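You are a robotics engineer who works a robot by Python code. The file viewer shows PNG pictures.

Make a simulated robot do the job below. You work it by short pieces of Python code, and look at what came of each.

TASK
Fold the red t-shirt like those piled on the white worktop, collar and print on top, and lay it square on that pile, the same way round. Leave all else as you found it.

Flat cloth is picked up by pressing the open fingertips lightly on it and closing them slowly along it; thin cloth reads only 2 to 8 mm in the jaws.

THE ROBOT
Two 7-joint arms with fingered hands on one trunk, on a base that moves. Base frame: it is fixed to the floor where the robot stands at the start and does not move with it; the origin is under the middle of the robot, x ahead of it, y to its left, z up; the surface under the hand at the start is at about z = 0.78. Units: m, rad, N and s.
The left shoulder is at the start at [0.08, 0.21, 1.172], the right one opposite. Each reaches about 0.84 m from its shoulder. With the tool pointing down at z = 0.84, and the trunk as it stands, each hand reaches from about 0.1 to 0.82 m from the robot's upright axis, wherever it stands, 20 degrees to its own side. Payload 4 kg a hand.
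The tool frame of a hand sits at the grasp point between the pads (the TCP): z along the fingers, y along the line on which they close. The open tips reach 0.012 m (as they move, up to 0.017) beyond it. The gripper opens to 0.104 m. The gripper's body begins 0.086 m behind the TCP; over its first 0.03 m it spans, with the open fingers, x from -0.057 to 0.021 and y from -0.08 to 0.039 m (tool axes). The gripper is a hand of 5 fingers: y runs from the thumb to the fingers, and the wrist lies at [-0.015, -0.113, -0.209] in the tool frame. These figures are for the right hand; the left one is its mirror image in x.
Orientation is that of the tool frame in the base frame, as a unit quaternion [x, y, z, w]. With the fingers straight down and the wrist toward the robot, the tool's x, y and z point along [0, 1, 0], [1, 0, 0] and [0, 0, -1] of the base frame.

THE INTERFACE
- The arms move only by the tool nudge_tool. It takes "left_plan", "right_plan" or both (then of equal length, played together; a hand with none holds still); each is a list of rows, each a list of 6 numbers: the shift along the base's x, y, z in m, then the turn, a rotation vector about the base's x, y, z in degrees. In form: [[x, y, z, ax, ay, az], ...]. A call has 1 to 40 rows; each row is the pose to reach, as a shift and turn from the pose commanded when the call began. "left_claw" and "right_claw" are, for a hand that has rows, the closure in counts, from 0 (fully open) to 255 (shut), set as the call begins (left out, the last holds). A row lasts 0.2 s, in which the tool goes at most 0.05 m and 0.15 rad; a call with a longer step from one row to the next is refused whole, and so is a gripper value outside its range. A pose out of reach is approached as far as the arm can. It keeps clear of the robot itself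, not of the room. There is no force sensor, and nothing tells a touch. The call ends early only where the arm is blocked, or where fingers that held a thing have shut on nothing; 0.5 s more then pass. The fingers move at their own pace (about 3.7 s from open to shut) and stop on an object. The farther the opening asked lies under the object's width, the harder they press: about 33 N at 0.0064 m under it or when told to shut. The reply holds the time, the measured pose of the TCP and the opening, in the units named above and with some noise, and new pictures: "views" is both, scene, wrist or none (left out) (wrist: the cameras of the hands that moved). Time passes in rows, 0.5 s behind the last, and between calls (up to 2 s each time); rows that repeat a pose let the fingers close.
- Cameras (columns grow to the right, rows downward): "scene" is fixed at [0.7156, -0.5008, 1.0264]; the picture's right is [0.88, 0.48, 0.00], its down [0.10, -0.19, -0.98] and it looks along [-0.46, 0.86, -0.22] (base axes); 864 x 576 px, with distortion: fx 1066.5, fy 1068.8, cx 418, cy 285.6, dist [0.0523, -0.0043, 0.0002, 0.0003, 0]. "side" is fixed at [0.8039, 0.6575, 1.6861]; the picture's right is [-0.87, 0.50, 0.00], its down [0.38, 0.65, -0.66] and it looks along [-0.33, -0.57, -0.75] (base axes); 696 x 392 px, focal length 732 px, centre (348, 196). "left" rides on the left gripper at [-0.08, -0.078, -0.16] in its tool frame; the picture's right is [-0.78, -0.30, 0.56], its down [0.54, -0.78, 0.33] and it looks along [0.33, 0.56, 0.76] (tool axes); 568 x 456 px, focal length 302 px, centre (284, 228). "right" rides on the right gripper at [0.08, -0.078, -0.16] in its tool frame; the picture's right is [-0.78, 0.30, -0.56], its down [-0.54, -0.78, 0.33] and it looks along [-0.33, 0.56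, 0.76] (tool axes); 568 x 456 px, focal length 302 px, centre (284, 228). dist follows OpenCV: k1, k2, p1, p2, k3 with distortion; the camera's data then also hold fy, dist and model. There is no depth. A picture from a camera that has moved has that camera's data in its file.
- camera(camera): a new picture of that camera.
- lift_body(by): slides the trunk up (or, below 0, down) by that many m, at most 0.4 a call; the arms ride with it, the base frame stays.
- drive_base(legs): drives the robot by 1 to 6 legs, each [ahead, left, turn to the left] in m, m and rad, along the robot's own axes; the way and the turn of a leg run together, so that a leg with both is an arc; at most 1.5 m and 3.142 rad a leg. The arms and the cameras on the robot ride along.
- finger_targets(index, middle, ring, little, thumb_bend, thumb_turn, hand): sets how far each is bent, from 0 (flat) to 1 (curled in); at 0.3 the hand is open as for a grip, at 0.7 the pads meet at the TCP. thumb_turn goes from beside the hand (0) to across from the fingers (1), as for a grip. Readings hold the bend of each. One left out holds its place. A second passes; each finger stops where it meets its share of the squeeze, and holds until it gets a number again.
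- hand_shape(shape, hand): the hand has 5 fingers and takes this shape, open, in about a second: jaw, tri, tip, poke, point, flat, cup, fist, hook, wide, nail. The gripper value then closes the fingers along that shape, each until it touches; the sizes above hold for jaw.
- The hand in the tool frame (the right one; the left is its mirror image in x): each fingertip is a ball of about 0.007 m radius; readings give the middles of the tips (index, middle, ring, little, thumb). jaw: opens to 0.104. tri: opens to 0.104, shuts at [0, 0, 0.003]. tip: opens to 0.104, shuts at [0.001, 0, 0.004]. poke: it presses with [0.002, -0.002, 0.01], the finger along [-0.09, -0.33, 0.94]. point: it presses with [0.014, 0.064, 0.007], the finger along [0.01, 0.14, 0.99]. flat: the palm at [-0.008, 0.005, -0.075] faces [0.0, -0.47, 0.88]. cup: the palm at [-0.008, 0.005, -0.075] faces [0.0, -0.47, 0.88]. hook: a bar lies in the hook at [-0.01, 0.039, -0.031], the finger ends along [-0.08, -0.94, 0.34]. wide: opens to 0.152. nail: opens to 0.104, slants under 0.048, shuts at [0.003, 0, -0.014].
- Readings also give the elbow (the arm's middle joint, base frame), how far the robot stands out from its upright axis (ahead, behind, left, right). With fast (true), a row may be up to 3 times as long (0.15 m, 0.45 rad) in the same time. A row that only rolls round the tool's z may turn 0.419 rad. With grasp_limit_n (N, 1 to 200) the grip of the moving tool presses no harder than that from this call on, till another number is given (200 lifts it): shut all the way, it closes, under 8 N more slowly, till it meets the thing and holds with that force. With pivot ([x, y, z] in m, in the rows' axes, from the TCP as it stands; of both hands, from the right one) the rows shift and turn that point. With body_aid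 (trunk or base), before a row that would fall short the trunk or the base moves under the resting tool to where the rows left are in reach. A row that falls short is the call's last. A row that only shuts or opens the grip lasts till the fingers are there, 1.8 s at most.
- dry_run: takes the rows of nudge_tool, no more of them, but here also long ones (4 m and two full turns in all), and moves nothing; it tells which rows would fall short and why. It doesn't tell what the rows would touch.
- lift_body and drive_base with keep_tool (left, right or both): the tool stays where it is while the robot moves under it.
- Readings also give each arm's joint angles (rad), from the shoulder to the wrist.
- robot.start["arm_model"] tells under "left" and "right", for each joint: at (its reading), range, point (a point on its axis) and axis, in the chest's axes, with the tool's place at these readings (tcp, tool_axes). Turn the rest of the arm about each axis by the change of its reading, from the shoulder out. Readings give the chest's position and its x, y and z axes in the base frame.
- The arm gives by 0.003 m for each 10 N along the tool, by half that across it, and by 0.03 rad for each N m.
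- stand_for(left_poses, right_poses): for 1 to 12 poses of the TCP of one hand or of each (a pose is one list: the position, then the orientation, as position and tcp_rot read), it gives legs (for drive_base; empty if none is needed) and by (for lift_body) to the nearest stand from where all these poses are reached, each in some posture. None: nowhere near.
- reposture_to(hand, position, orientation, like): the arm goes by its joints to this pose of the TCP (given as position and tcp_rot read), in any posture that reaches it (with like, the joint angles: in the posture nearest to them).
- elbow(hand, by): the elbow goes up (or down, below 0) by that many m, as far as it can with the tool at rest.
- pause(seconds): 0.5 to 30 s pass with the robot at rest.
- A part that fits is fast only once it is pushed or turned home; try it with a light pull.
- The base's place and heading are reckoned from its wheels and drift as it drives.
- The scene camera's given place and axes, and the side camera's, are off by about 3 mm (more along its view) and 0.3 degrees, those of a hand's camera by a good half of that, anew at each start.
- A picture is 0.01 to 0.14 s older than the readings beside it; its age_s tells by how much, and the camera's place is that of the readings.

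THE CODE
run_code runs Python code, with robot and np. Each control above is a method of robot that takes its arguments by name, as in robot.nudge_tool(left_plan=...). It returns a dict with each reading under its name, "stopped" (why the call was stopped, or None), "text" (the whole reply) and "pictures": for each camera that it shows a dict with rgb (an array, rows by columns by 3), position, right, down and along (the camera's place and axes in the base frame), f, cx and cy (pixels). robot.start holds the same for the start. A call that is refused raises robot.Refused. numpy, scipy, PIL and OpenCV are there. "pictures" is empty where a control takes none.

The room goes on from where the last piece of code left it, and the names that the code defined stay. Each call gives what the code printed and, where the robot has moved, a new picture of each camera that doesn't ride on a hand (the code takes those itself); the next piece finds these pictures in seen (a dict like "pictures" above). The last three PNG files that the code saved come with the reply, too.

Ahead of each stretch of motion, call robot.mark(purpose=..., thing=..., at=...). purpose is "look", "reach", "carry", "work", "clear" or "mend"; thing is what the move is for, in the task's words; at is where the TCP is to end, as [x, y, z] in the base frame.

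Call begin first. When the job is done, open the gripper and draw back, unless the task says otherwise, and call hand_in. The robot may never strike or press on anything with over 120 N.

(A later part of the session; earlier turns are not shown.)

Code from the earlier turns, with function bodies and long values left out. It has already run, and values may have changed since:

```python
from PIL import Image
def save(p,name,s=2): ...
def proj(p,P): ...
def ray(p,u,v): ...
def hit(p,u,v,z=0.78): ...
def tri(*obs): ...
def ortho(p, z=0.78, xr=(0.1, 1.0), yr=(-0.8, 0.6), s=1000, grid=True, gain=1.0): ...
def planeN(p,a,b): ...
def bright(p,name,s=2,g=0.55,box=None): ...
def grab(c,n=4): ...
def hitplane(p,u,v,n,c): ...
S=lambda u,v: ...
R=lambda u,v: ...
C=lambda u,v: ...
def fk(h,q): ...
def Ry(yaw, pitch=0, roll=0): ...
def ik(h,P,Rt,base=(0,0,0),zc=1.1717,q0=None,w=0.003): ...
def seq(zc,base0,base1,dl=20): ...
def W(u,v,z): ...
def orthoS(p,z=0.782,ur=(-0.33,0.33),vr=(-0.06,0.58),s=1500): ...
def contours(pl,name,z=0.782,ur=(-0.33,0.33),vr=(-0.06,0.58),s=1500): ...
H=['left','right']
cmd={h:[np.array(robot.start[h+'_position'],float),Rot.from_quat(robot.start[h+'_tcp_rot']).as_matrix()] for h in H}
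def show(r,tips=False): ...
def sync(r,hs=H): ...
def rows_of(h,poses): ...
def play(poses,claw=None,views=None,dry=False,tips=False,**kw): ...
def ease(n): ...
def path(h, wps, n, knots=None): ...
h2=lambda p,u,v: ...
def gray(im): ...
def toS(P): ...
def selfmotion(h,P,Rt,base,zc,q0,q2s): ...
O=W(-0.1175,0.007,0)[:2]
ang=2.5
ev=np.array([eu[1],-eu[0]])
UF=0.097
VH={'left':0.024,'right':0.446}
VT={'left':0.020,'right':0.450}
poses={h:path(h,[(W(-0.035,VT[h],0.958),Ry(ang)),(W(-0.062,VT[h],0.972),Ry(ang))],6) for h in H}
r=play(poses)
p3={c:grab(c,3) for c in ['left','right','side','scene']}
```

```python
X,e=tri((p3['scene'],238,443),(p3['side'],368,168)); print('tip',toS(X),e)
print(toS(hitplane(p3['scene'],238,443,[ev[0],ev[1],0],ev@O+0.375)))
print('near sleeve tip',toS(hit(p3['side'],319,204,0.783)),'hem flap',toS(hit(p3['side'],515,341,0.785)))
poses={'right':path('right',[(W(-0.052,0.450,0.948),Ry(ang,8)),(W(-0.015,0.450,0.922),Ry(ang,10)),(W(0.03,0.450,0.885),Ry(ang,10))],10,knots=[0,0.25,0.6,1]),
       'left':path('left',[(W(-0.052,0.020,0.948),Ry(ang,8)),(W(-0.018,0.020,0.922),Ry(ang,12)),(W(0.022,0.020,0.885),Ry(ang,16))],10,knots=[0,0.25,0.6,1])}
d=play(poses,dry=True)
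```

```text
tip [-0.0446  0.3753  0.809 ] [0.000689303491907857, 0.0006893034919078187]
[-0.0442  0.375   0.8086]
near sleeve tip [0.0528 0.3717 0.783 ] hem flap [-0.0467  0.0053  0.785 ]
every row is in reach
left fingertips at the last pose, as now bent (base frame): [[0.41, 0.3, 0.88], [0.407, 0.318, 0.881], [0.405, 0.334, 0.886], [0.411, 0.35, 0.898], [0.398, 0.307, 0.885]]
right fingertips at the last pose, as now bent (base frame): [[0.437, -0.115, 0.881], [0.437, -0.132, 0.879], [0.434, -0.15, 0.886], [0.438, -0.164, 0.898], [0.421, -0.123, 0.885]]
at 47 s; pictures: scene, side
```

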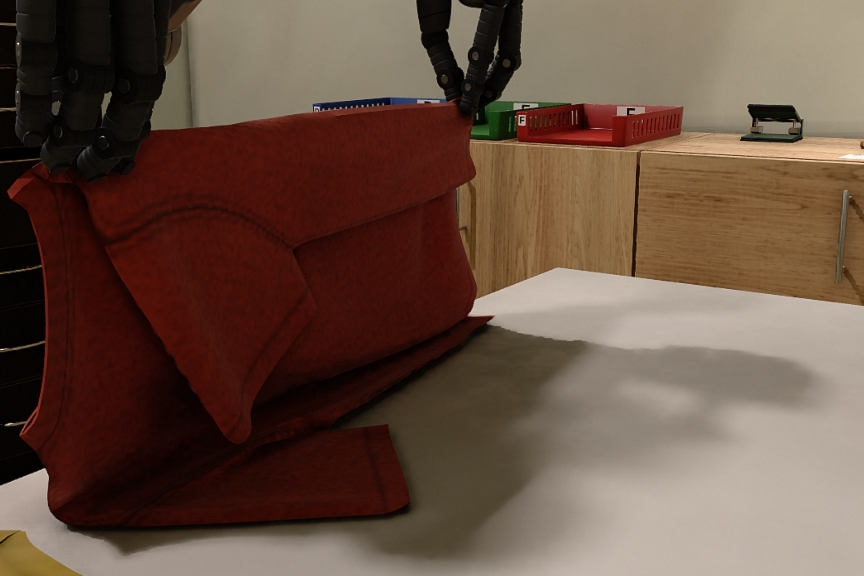

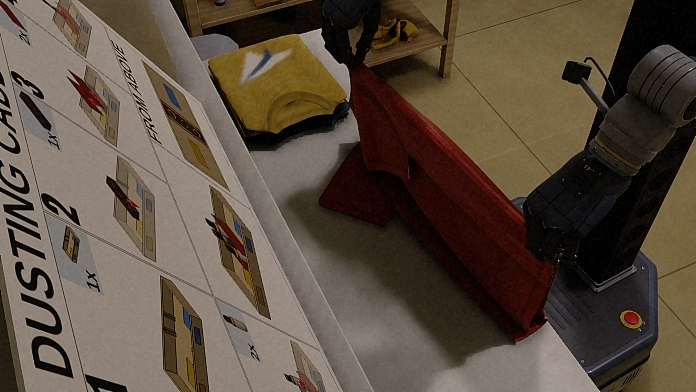

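```python
r=play(poses)
p3={c:grab(c,3) for c in ['left','right','side','scene']}
bright(p3['side'],'a.png',3.5,box=(250,90,570,392),g=0.5);bright(p3['scene'],'c.png',1.5,g=0.5)
```

```text
t 49.2 stopped None
  left [0.4059 0.3069 0.8856] err mm [-1.4 -0.5  0.6] rot [ 0.2 -0.1 -0.2] w 0.0 q [ 0.86  0.65 -1.08  1.33  0.48 -1.3   0.23] bend [0.68, 0.71, 0.72, 0.72, 0.72, 1.0]
  right [ 0.4333 -0.1222  0.8863] err mm [-0.8 -0.3  1.3] rot [-0.3 -0.3 -0. ] w 0.0 q [-0.06  0.43 -0.05  1.32 -0.02 -1.27  0.07] bend [0.7, 0.7, 0.72, 0.72, 0.68, 1.0]
at 51 s; pictures: scene, side, a.png, c.png
```

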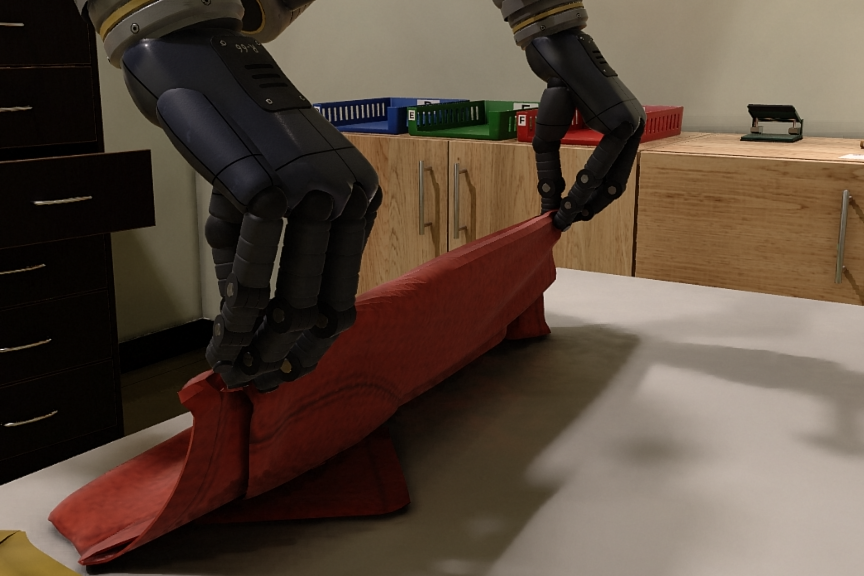

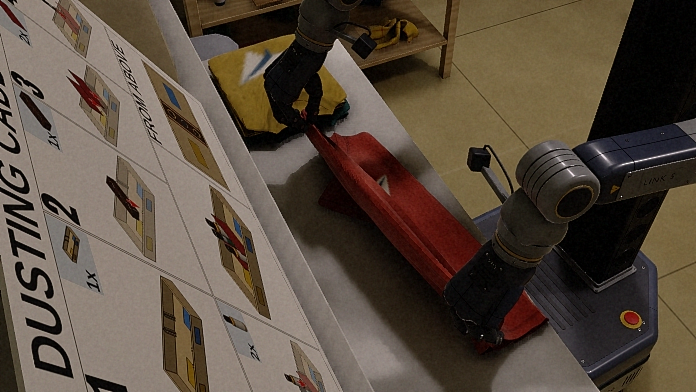

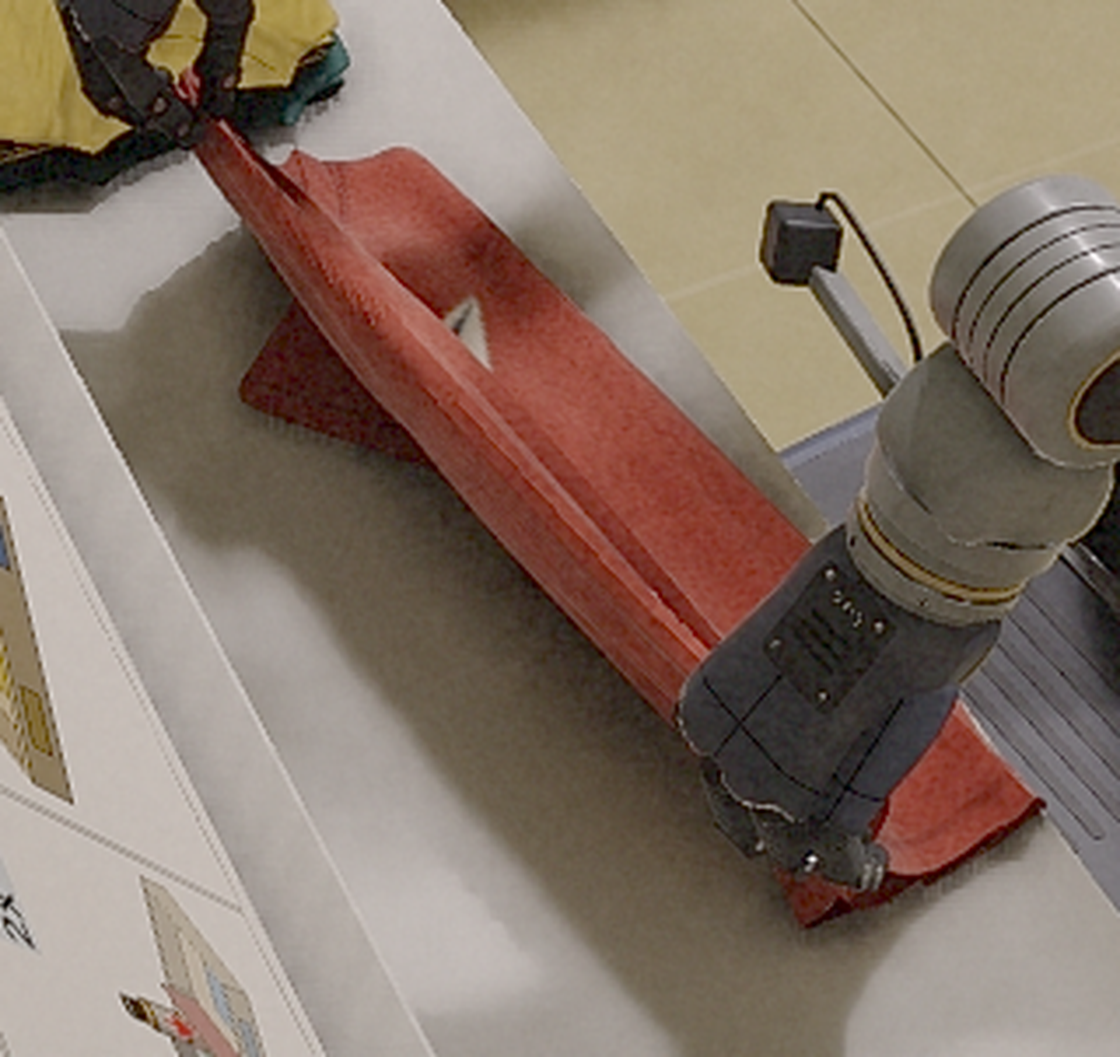

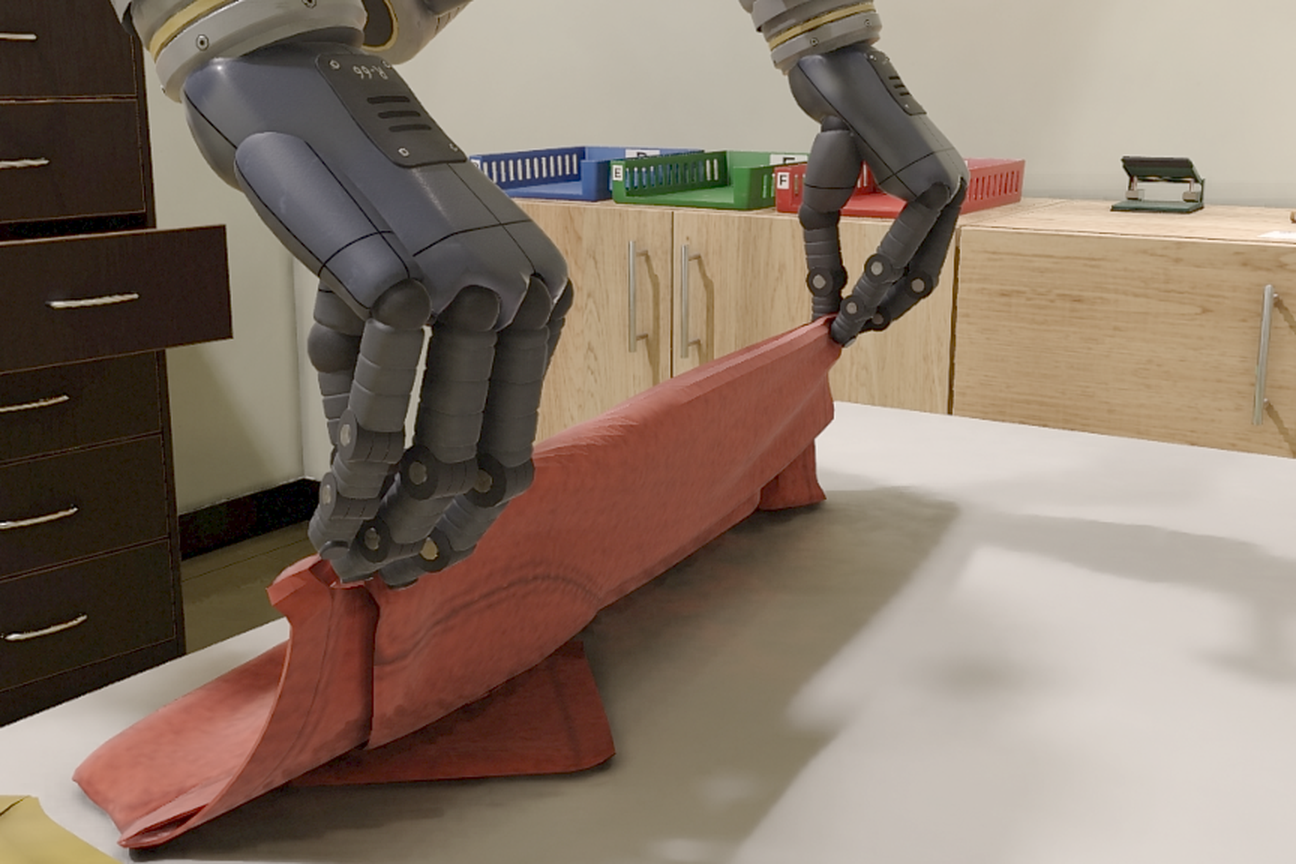

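```python
pz={c:grab(c,8) for c in ['left','side','scene']}
bright(pz['side'],'a.png',9,box=(440,280,560,370),g=0.45);bright(pz['scene'],'b.png',6,box=(440,190,610,370),g=0.5);bright(pz['left'],'c.png',3,box=(220,160,568,456),g=0.6)
```

```text
at 54 s; pictures: a.png, b.png, c.png
```

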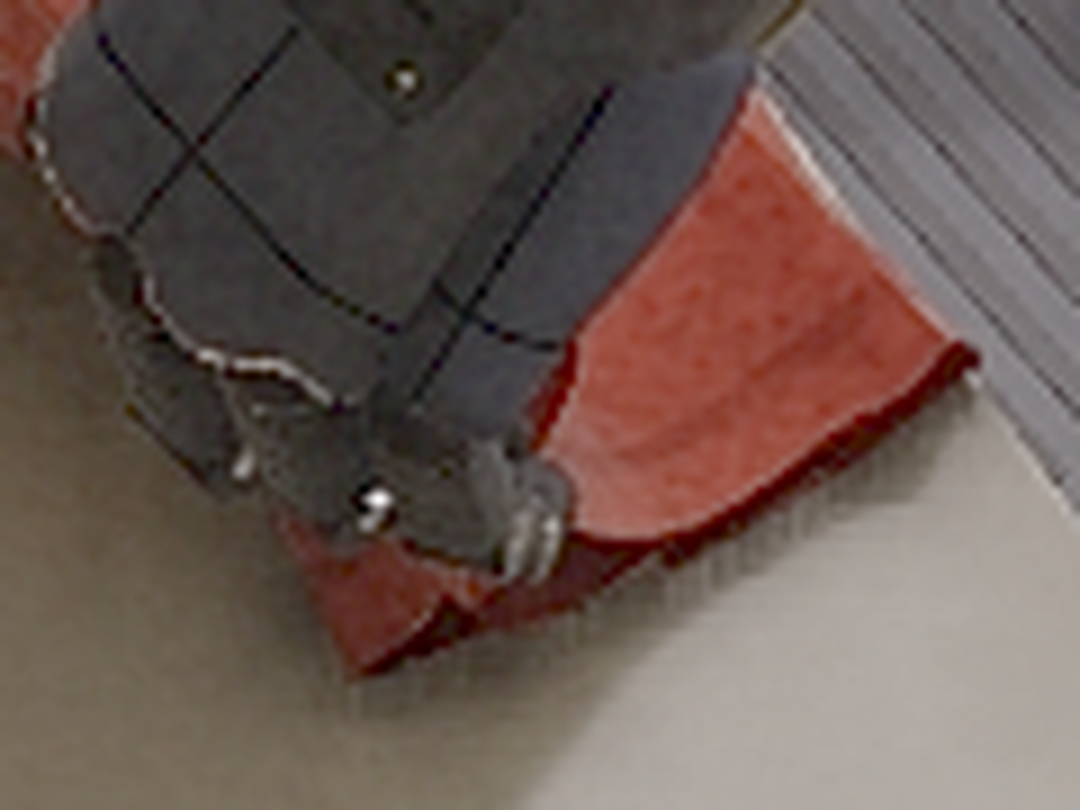

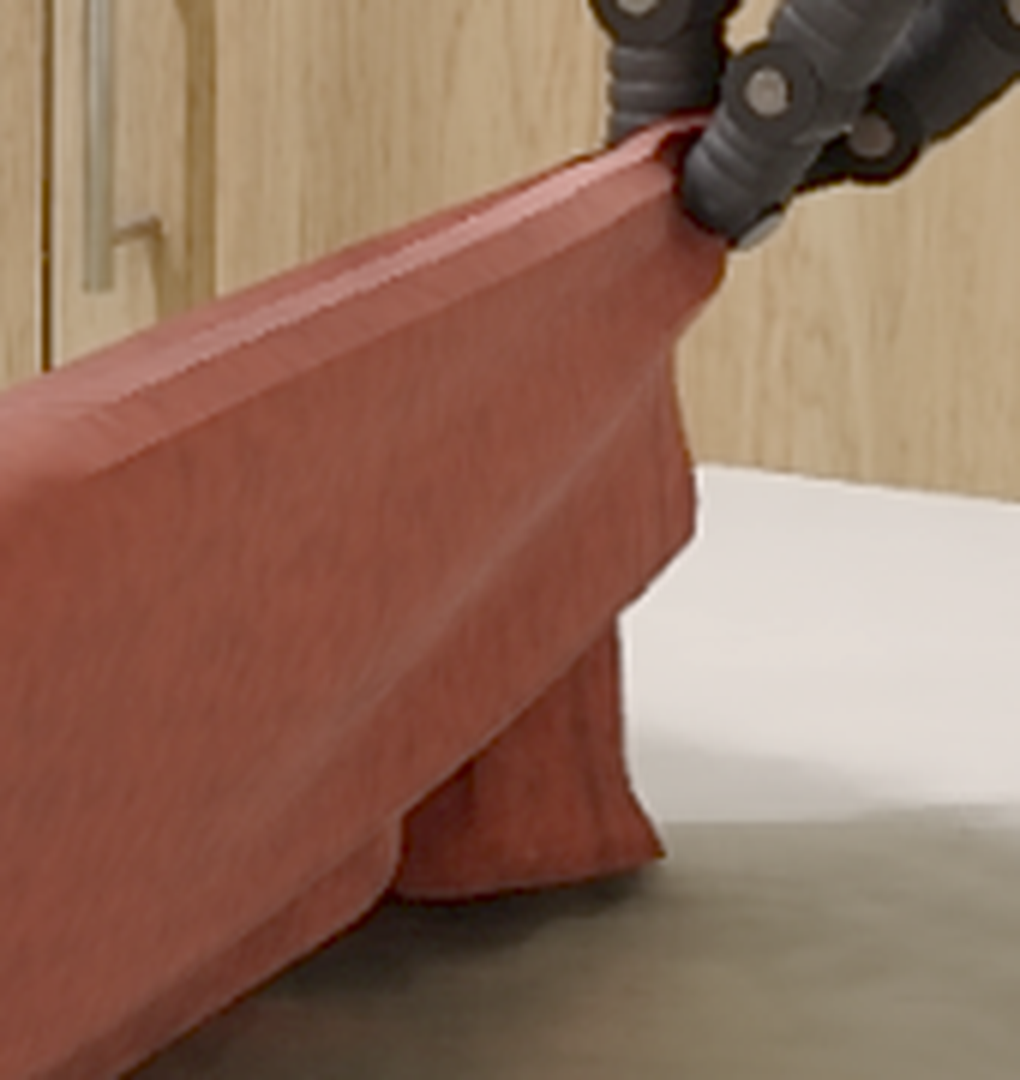

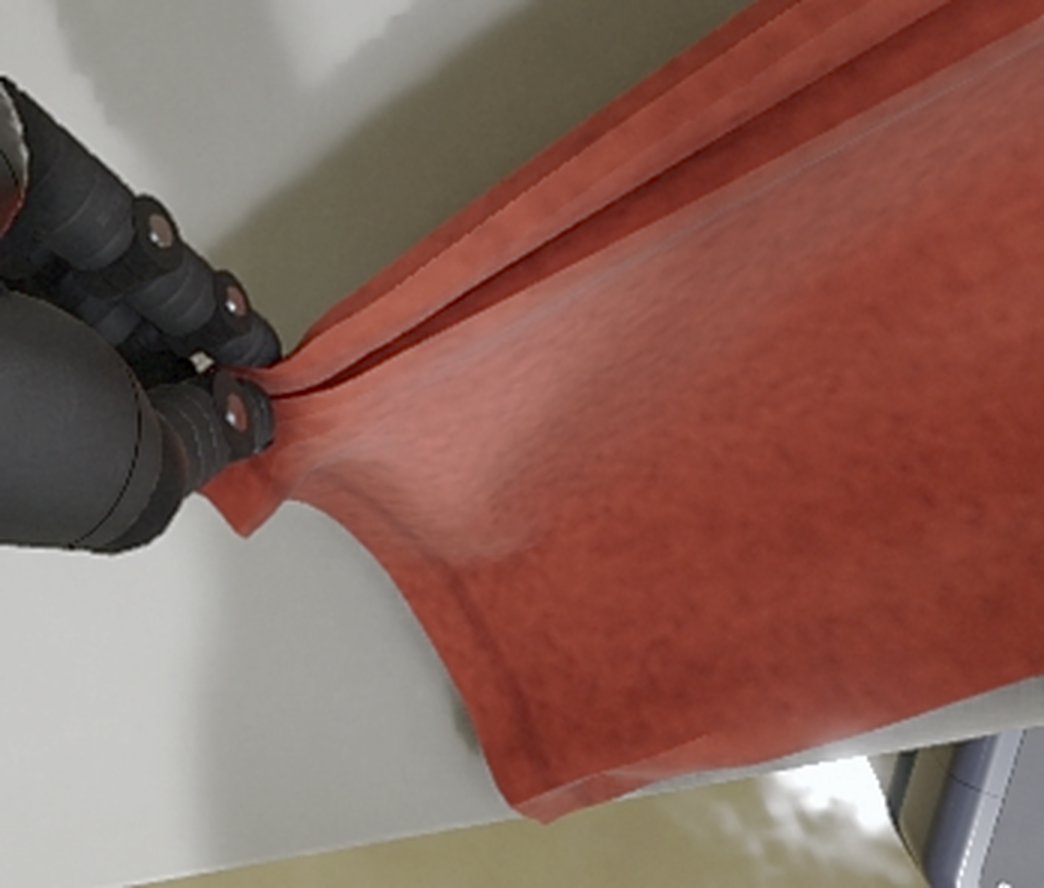

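```python
poses={'right':path('right',[(W(0.07,0.450,0.848),Ry(ang,12)),(W(0.10,0.449,0.82),Ry(ang,12)),(W(0.122,0.448,0.804),Ry(ang,12))],11,knots=[0,0.38,0.72,1]),
       'left':path('left',[(W(0.05,0.020,0.845),Ry(ang,24)),(W(0.09,0.021,0.819),Ry(ang,25)),(W(0.125,0.022,0.804),Ry(ang,22))],11,knots=[0,0.38,0.72,1])}
d=play(poses,dry=True)
if 'every row' in d['text']:
    r=play(poses)
    p3={c:grab(c,3) for c in ['left','right','side','scene']}
    bright(p3['left'],'a.png',1.5);bright(p3['right'],'b.png',1.5);bright(p3['scene'],'c.png',1.5,g=0.5)
```

```text
every row is in reach
left fingertips at the last pose, as now bent (base frame): [[0.512, 0.303, 0.799], [0.51, 0.321, 0.8], [0.508, 0.336, 0.805], [0.515, 0.353, 0.816], [0.502, 0.309, 0.805]]
right fingertips at the last pose, as now bent (base frame): [[0.528, -0.11, 0.8], [0.528, -0.126, 0.798], [0.526, -0.144, 0.805], [0.53, -0.158, 0.816], [0.513, -0.117, 0.804]]
t 57.6 stopped None
  left [0.5097 0.3098 0.8038] err mm [-0.6 -0.1 -0.2] rot [-0.   0.  -0.2] w 0.0 q [ 0.23  1.02 -0.85  0.17  0.8  -0.88 -0.06] bend [0.68, 0.71, 0.72, 0.72, 0.72, 1.0]
  right [ 0.5259 -0.1163  0.8045] err mm [ 0.  -0.4  0.5] rot [-0.2 -0.3 -0.3] w 0.0 q [-0.08  0.81 -0.05  0.48 -0.   -0.84  0.08] bend [0.7, 0.7, 0.72, 0.72, 0.68, 1.0]
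at 58 s; pictures: scene, side, a.png, b.png, c.png
```

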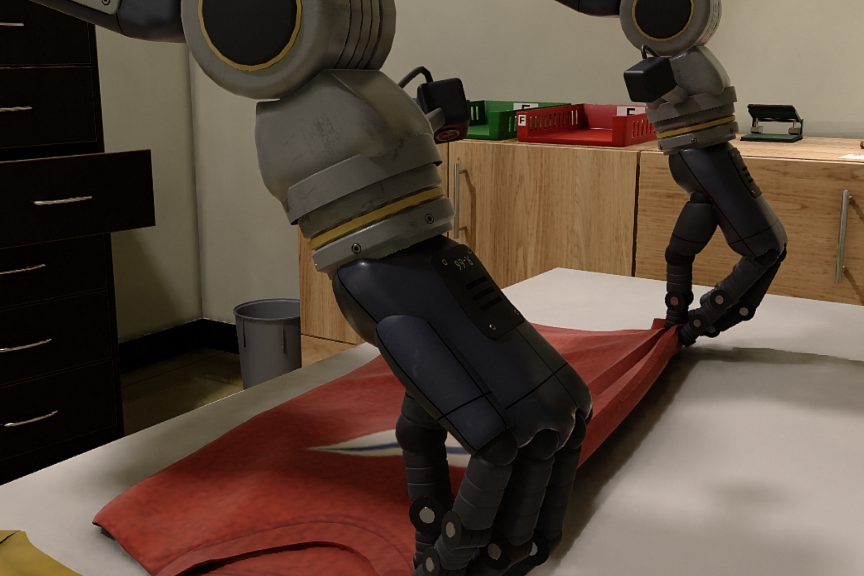

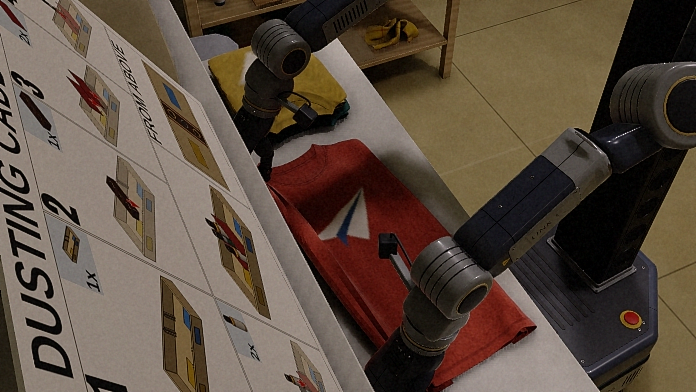

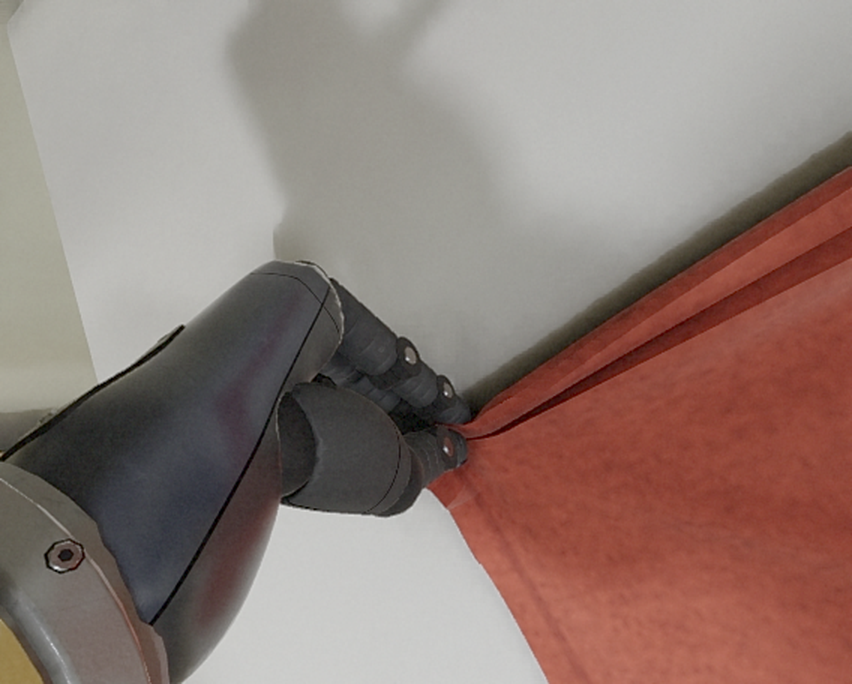

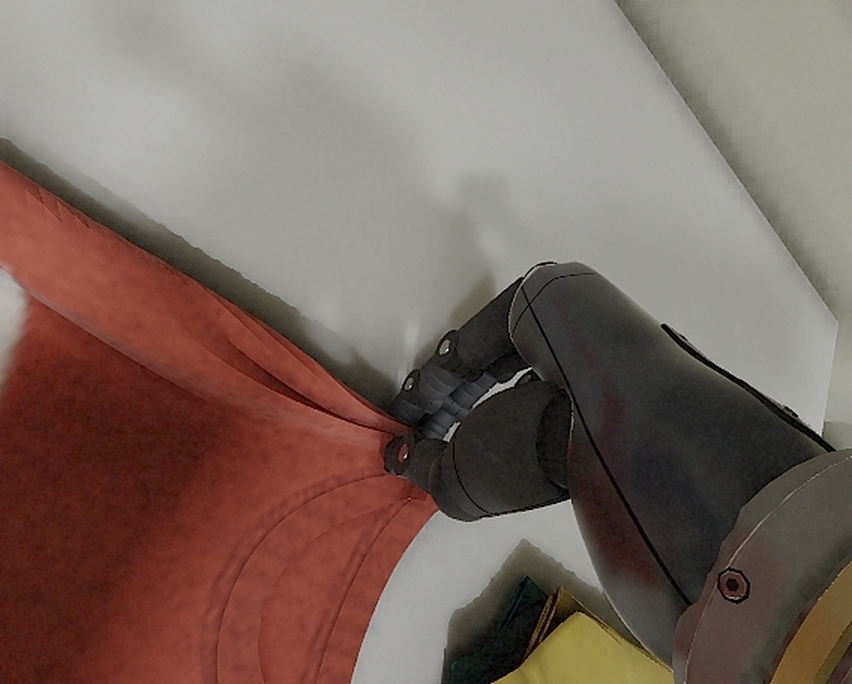

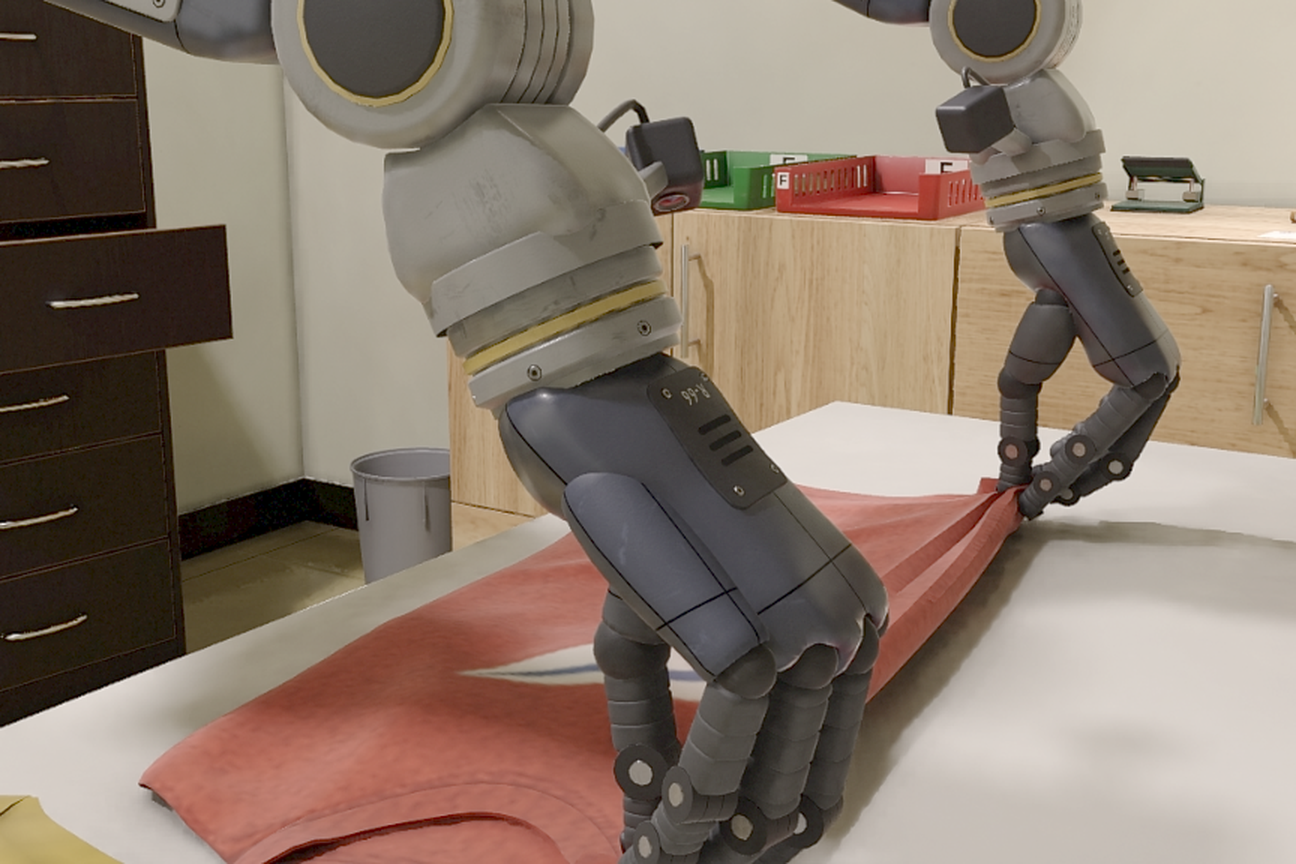

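```python
robot.mark(purpose='clear',thing='red t-shirt, far fold',at=W(0.03,0.43,0.91).tolist())
poses={}
for h in H:
    P0,R0h=cmd[h]; pt={'left':22,'right':12}[h]
    a=[(P0+np.array([-0.0003*(i+1),0,0.0014*(i+1)]),R0h) for i in range(5)]
    sv=cmd[h]; cmd[h]=[a[-1][0],a[-1][1]]
    a+=path(h,[(P0+np.array([-0.008,0,0.04]),Ry(ang,pt*0.7)),(W(0.02,{'left':0.05,'right':0.43}[h],0.92),Ry(ang))],9)
    cmd[h]=sv; poses[h]=a
r=play(poses,claw=130)
p5={c:grab(c,4) for c in ['left','right','side','scene']}
bright(p5['left'],'a.png',1.5);bright(p5['right'],'b.png',1.5);contours([p5['side'],p5['left'],p5['right']],'c.png',0.795,ur=(-0.2,0.22))
```

```text
t 61.7 stopped None
  left [0.4059 0.2769 0.9209] err mm [-0.7 -0.4  0.9] rot [ 0.2  0.  -0.1] w 0.0508 q [ 1.02  0.45 -1.18  1.63  0.26 -1.16  0.28] bend [0.5, 0.51, 0.5, 0.51, 0.52, 1.0]
  right [ 0.4224 -0.1025  0.9207] err mm [-0.8 -0.2  0.7] rot [ 0.  -0.2 -0.2] w 0.0509 q [-0.11  0.3  -0.07  1.55 -0.07 -1.2   0.14] bend [0.5, 0.51, 0.5, 0.5, 0.51, 1.0]
at 62 s; pictures: scene, side, a.png, b.png, c.png
```

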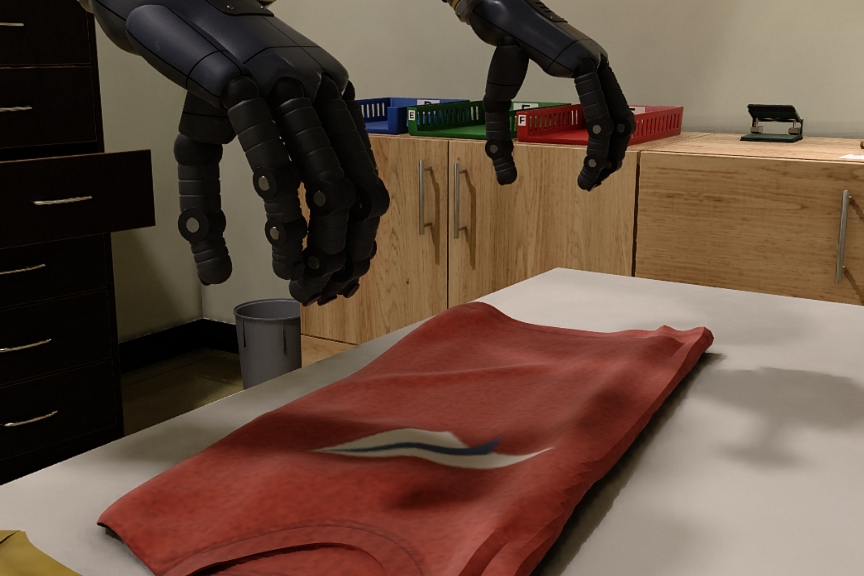

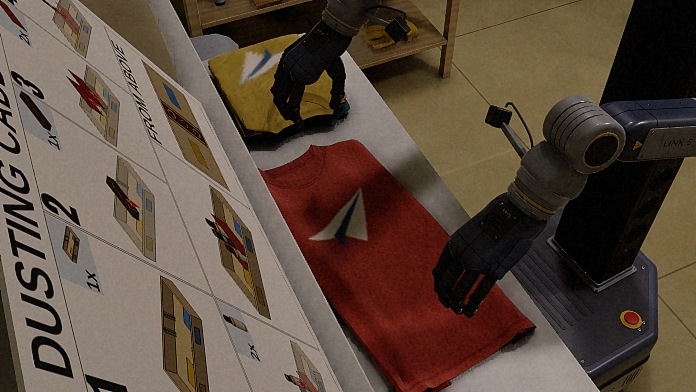

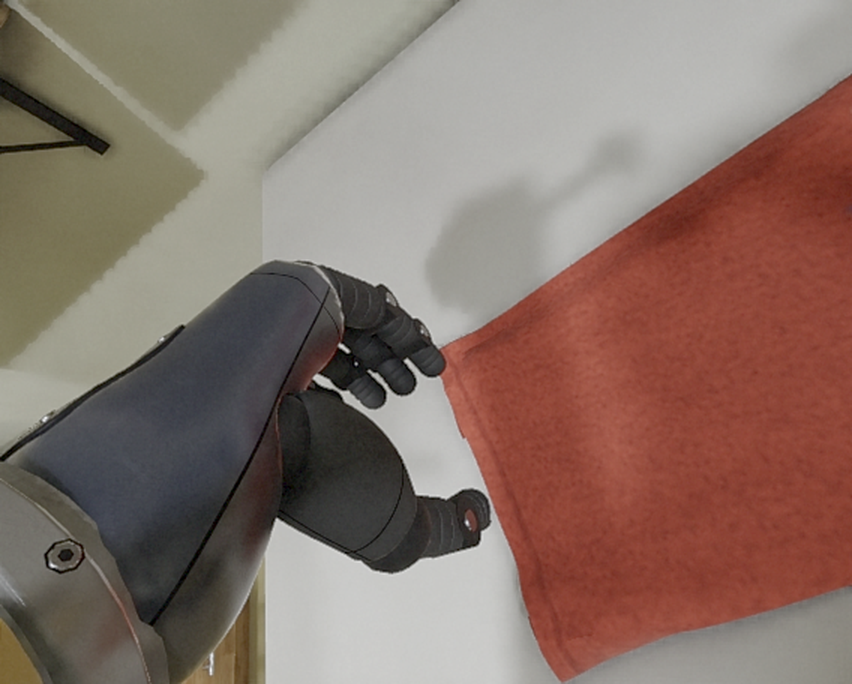

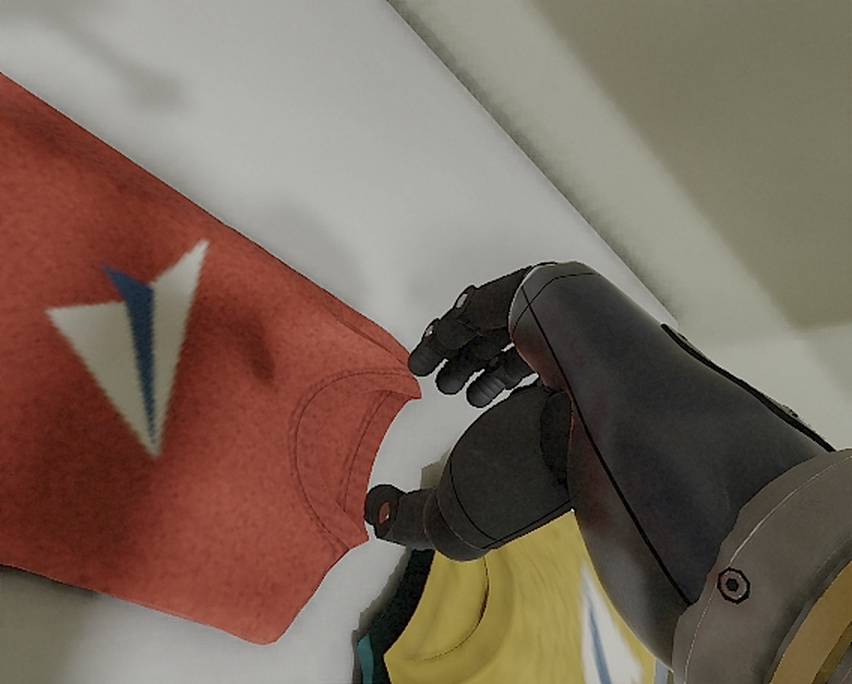

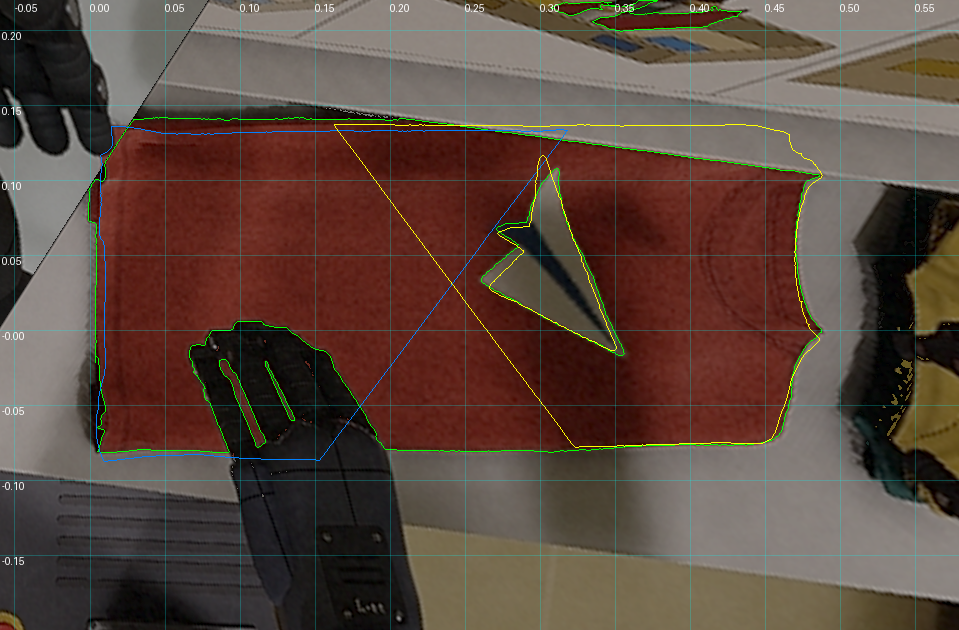

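```python
pz={c:grab(c,10) for c in ['side','scene']}
bright(pz['side'],'a.png',7,box=(380,290,560,392),g=0.45);bright(pz['scene'],'b.png',2,box=(80,280,740,576),g=0.5)
ortho(p3['right'],z=0.817,xr=(0.2,0.6),yr=(-0.55,-0.1),s=1500).save('c0.png')
ims=[np.array(ortho(p,z=0.815,xr=(0.24,0.56),yr=(-0.5,-0.14),s=1800)) for p in (p5['right'],p5['side'])]
Image.fromarray(np.hstack(ims)).save('c.png')
```

```text
at 62 s; pictures: b.png, c0.png, c.png
```

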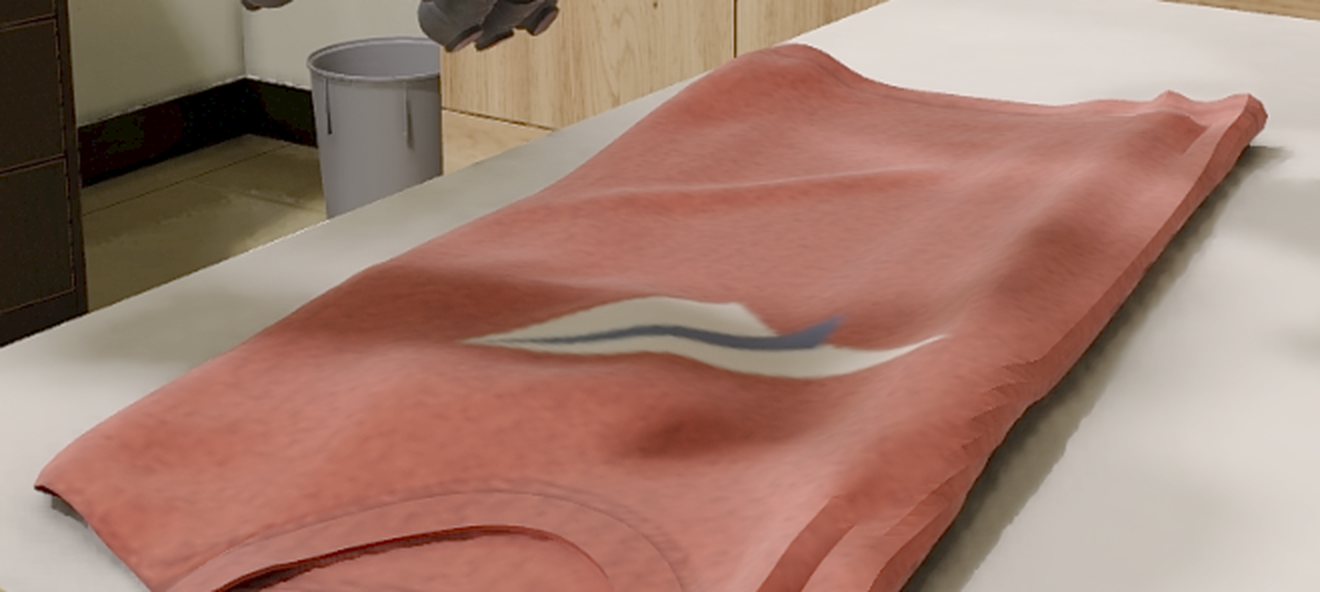

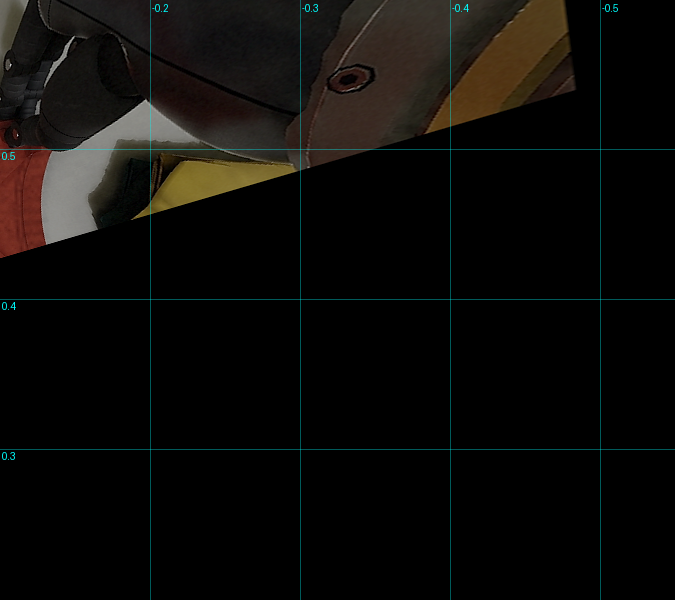

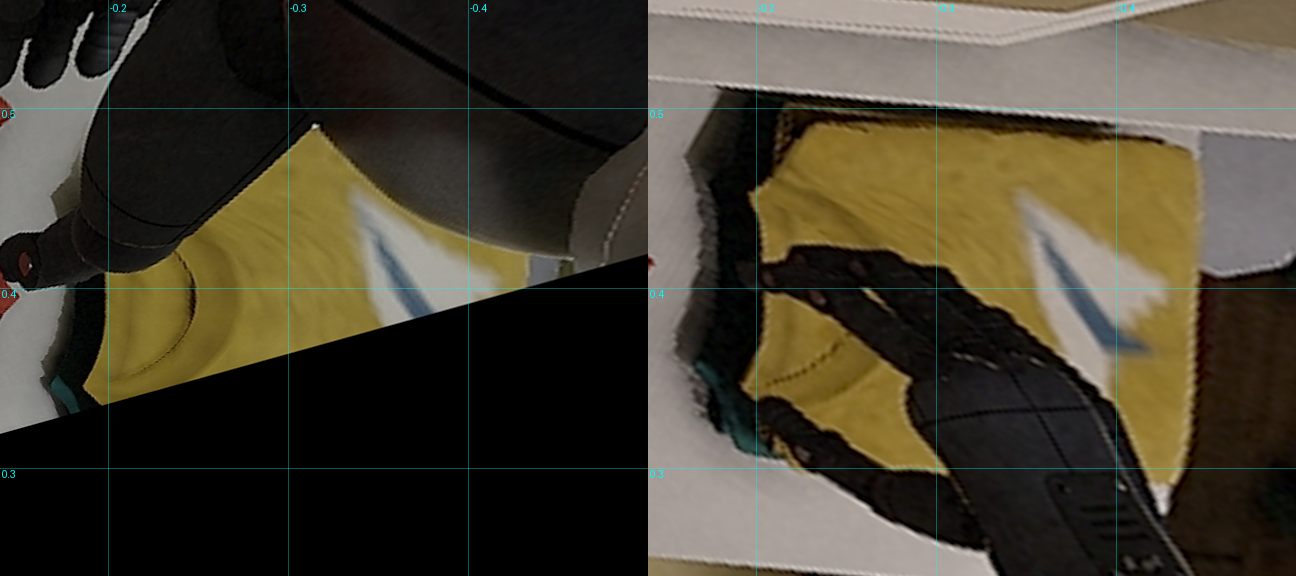

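View /workdir/runs/start0/a.png

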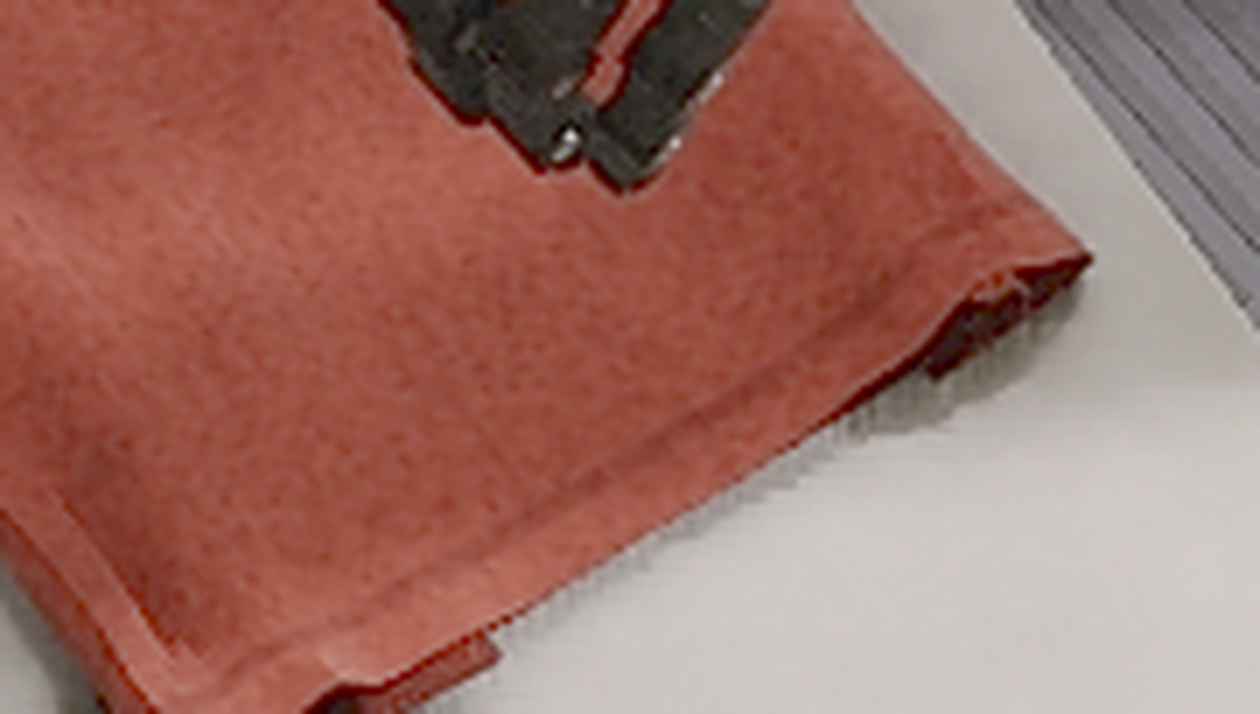

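```python
VS={'left':0.065,'right':0.437}
robot.mark(purpose='mend',thing='red t-shirt: narrow the strip and centre the collar',at=W(0.05,0.437,0.792).tolist())
poses={h:path(h,[(W(0.082,VS[h],0.865),Ry(ang,-1.5)),(W(0.094,VS[h],0.812),Ry(ang,-1.5))],9)+[(W(0.094,VS[h],z),Ry(ang,-1.5)) for z in (0.802,0.796,0.7925,0.791)] for h in H}
d=play(poses,dry=True)
r=play(poses,claw=0,views='wrist',tips=True)
bright(r['pictures']['left'],'a.png',1.5);bright(r['pictures']['right'],'b.png',1.5)
```

```text
every row is in reach
left fingertips at the last pose, as now bent (base frame): [[0.514, 0.26, 0.789], [0.513, 0.277, 0.79], [0.513, 0.293, 0.793], [0.514, 0.309, 0.805], [0.448, 0.264, 0.788]]
right fingertips at the last pose, as now bent (base frame): [[0.53, -0.099, 0.789], [0.529, -0.116, 0.789], [0.531, -0.132, 0.793], [0.533, -0.148, 0.805], [0.463, -0.108, 0.788]]
t 64.5 stopped None
  left [0.4807 0.2651 0.7921] err mm [-0.5 -0.5  1.1] rot [-0.2 -0.1 -0.1] w 0.0983 q [ 0.64  0.58 -1.1   0.96  0.26 -0.65  0.42] bend [0.3, 0.3, 0.3, 0.3, 0.34, 0.97]
     tips [[-0.005, 0.0583, 0.0022], [0.0115, 0.0596, 0.0044], [0.0272, 0.06, 0.0006], [0.0432, 0.057, -0.0185], [-0.0007, -0.0597, 0.0009]]
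  right [ 0.4971 -0.1064  0.7923] err mm [-0.3 -0.3  1.3] rot [-0.1 -0.  -0.2] w 0.1026 q [-0.1   0.49 -0.06  0.86 -0.07 -0.67  0.16] bend [0.31, 0.3, 0.3, 0.33, 0.33, 0.97]
     tips [[0.006, 0.057, 0.0025], [-0.0105, 0.0586, 0.0048], [-0.0264, 0.0587, 0.0007], [-0.0422, 0.0541, -0.0185], [-0.0001, -0.0596, 0.0016]]
at 65 s; pictures: scene, side, a.png, b.png
```

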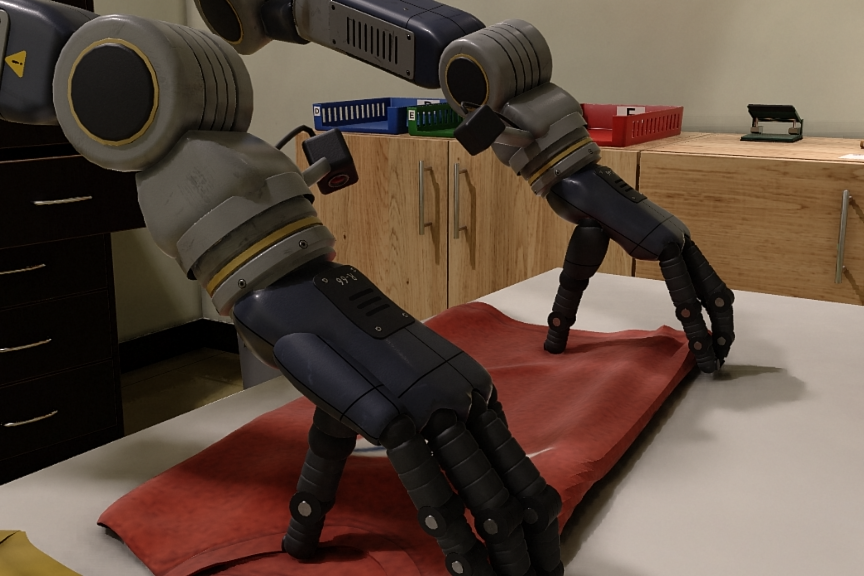

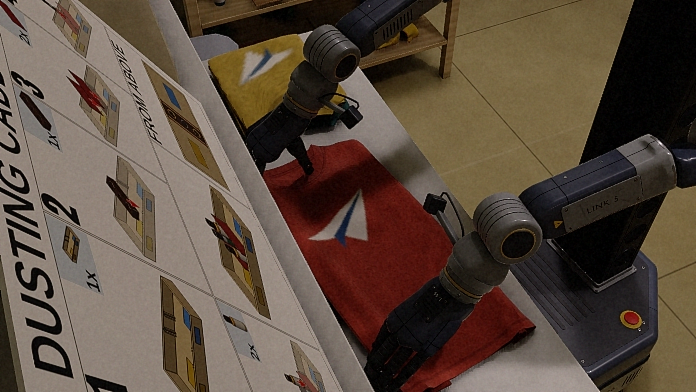

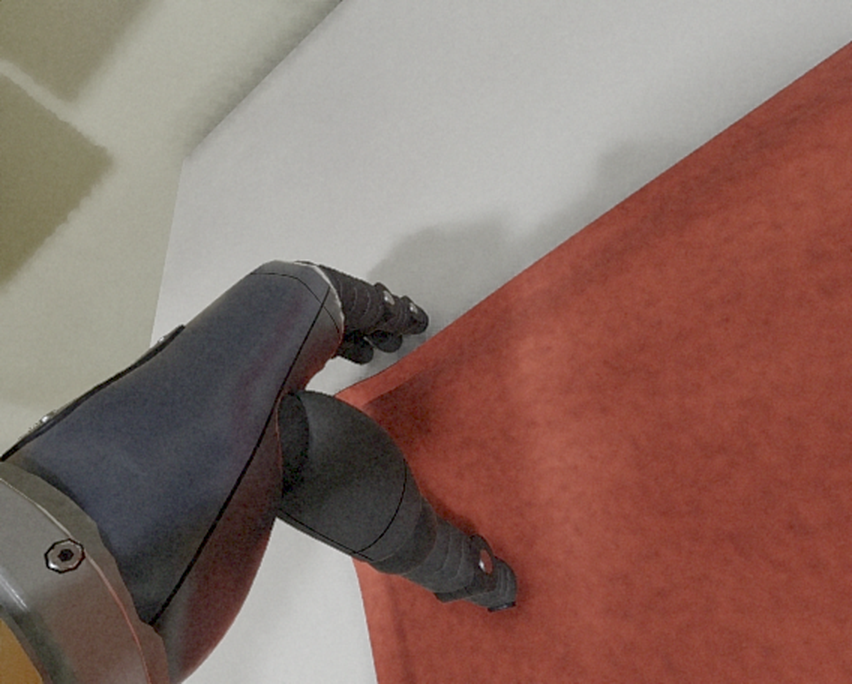

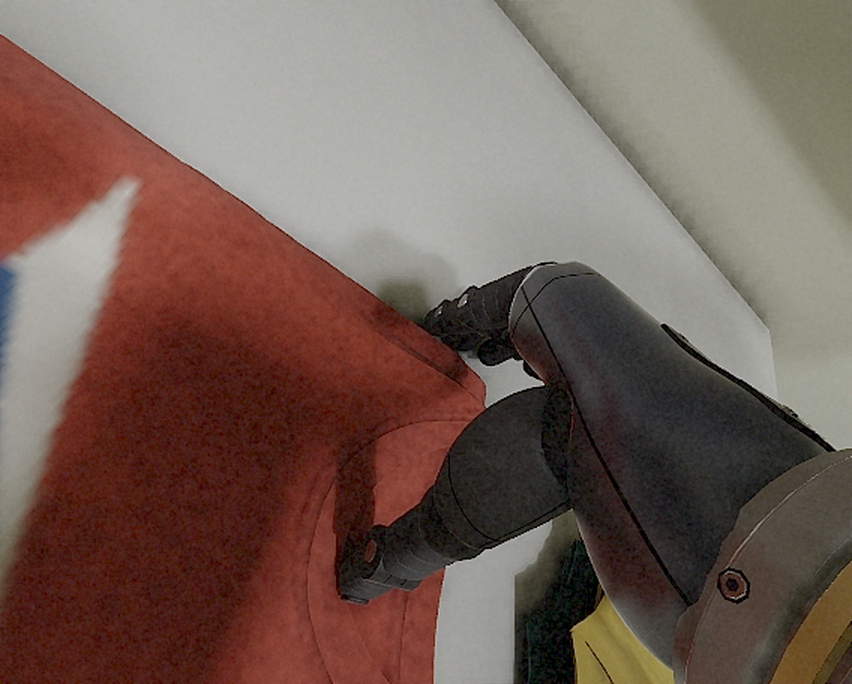

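```python
poses={h:[(W(0.094-0.041*s,VS[h],0.7902),Ry(ang,-1.5)) for s in np.r_[0,ease(8)]] for h in H}
r=play(poses,claw=22)
p5={c:grab(c,4) for c in ['left','right','side','scene']}
bright(p5['left'],'a.png',1.5);bright(p5['right'],'b.png',1.5);contours([p5['side'],p5['left'],p5['right']],'c.png',0.795,ur=(-0.2,0.22))
```

```text
t 67.0 stopped None
  left [0.4393 0.2633 0.7924] err mm [-1.  -0.5  2.2] rot [-0.2  0.   0. ] w 0.0965 q [ 0.81  0.43 -1.13  1.14  0.18 -0.71  0.36] bend [0.33, 0.33, 0.33, 0.35, 0.33, 0.98]
  right [ 0.4569 -0.1084  0.7936] err mm [ 0.4 -0.5  3.4] rot [-0.  -0.3 -0.2] w 0.0286 q [-0.09  0.34 -0.06  1.06 -0.08 -0.72  0.16] bend [0.6, 0.59, 0.64, 0.64, 0.59, 1.0]
at 69 s; pictures: scene, side, a.png, b.png, c.png
```

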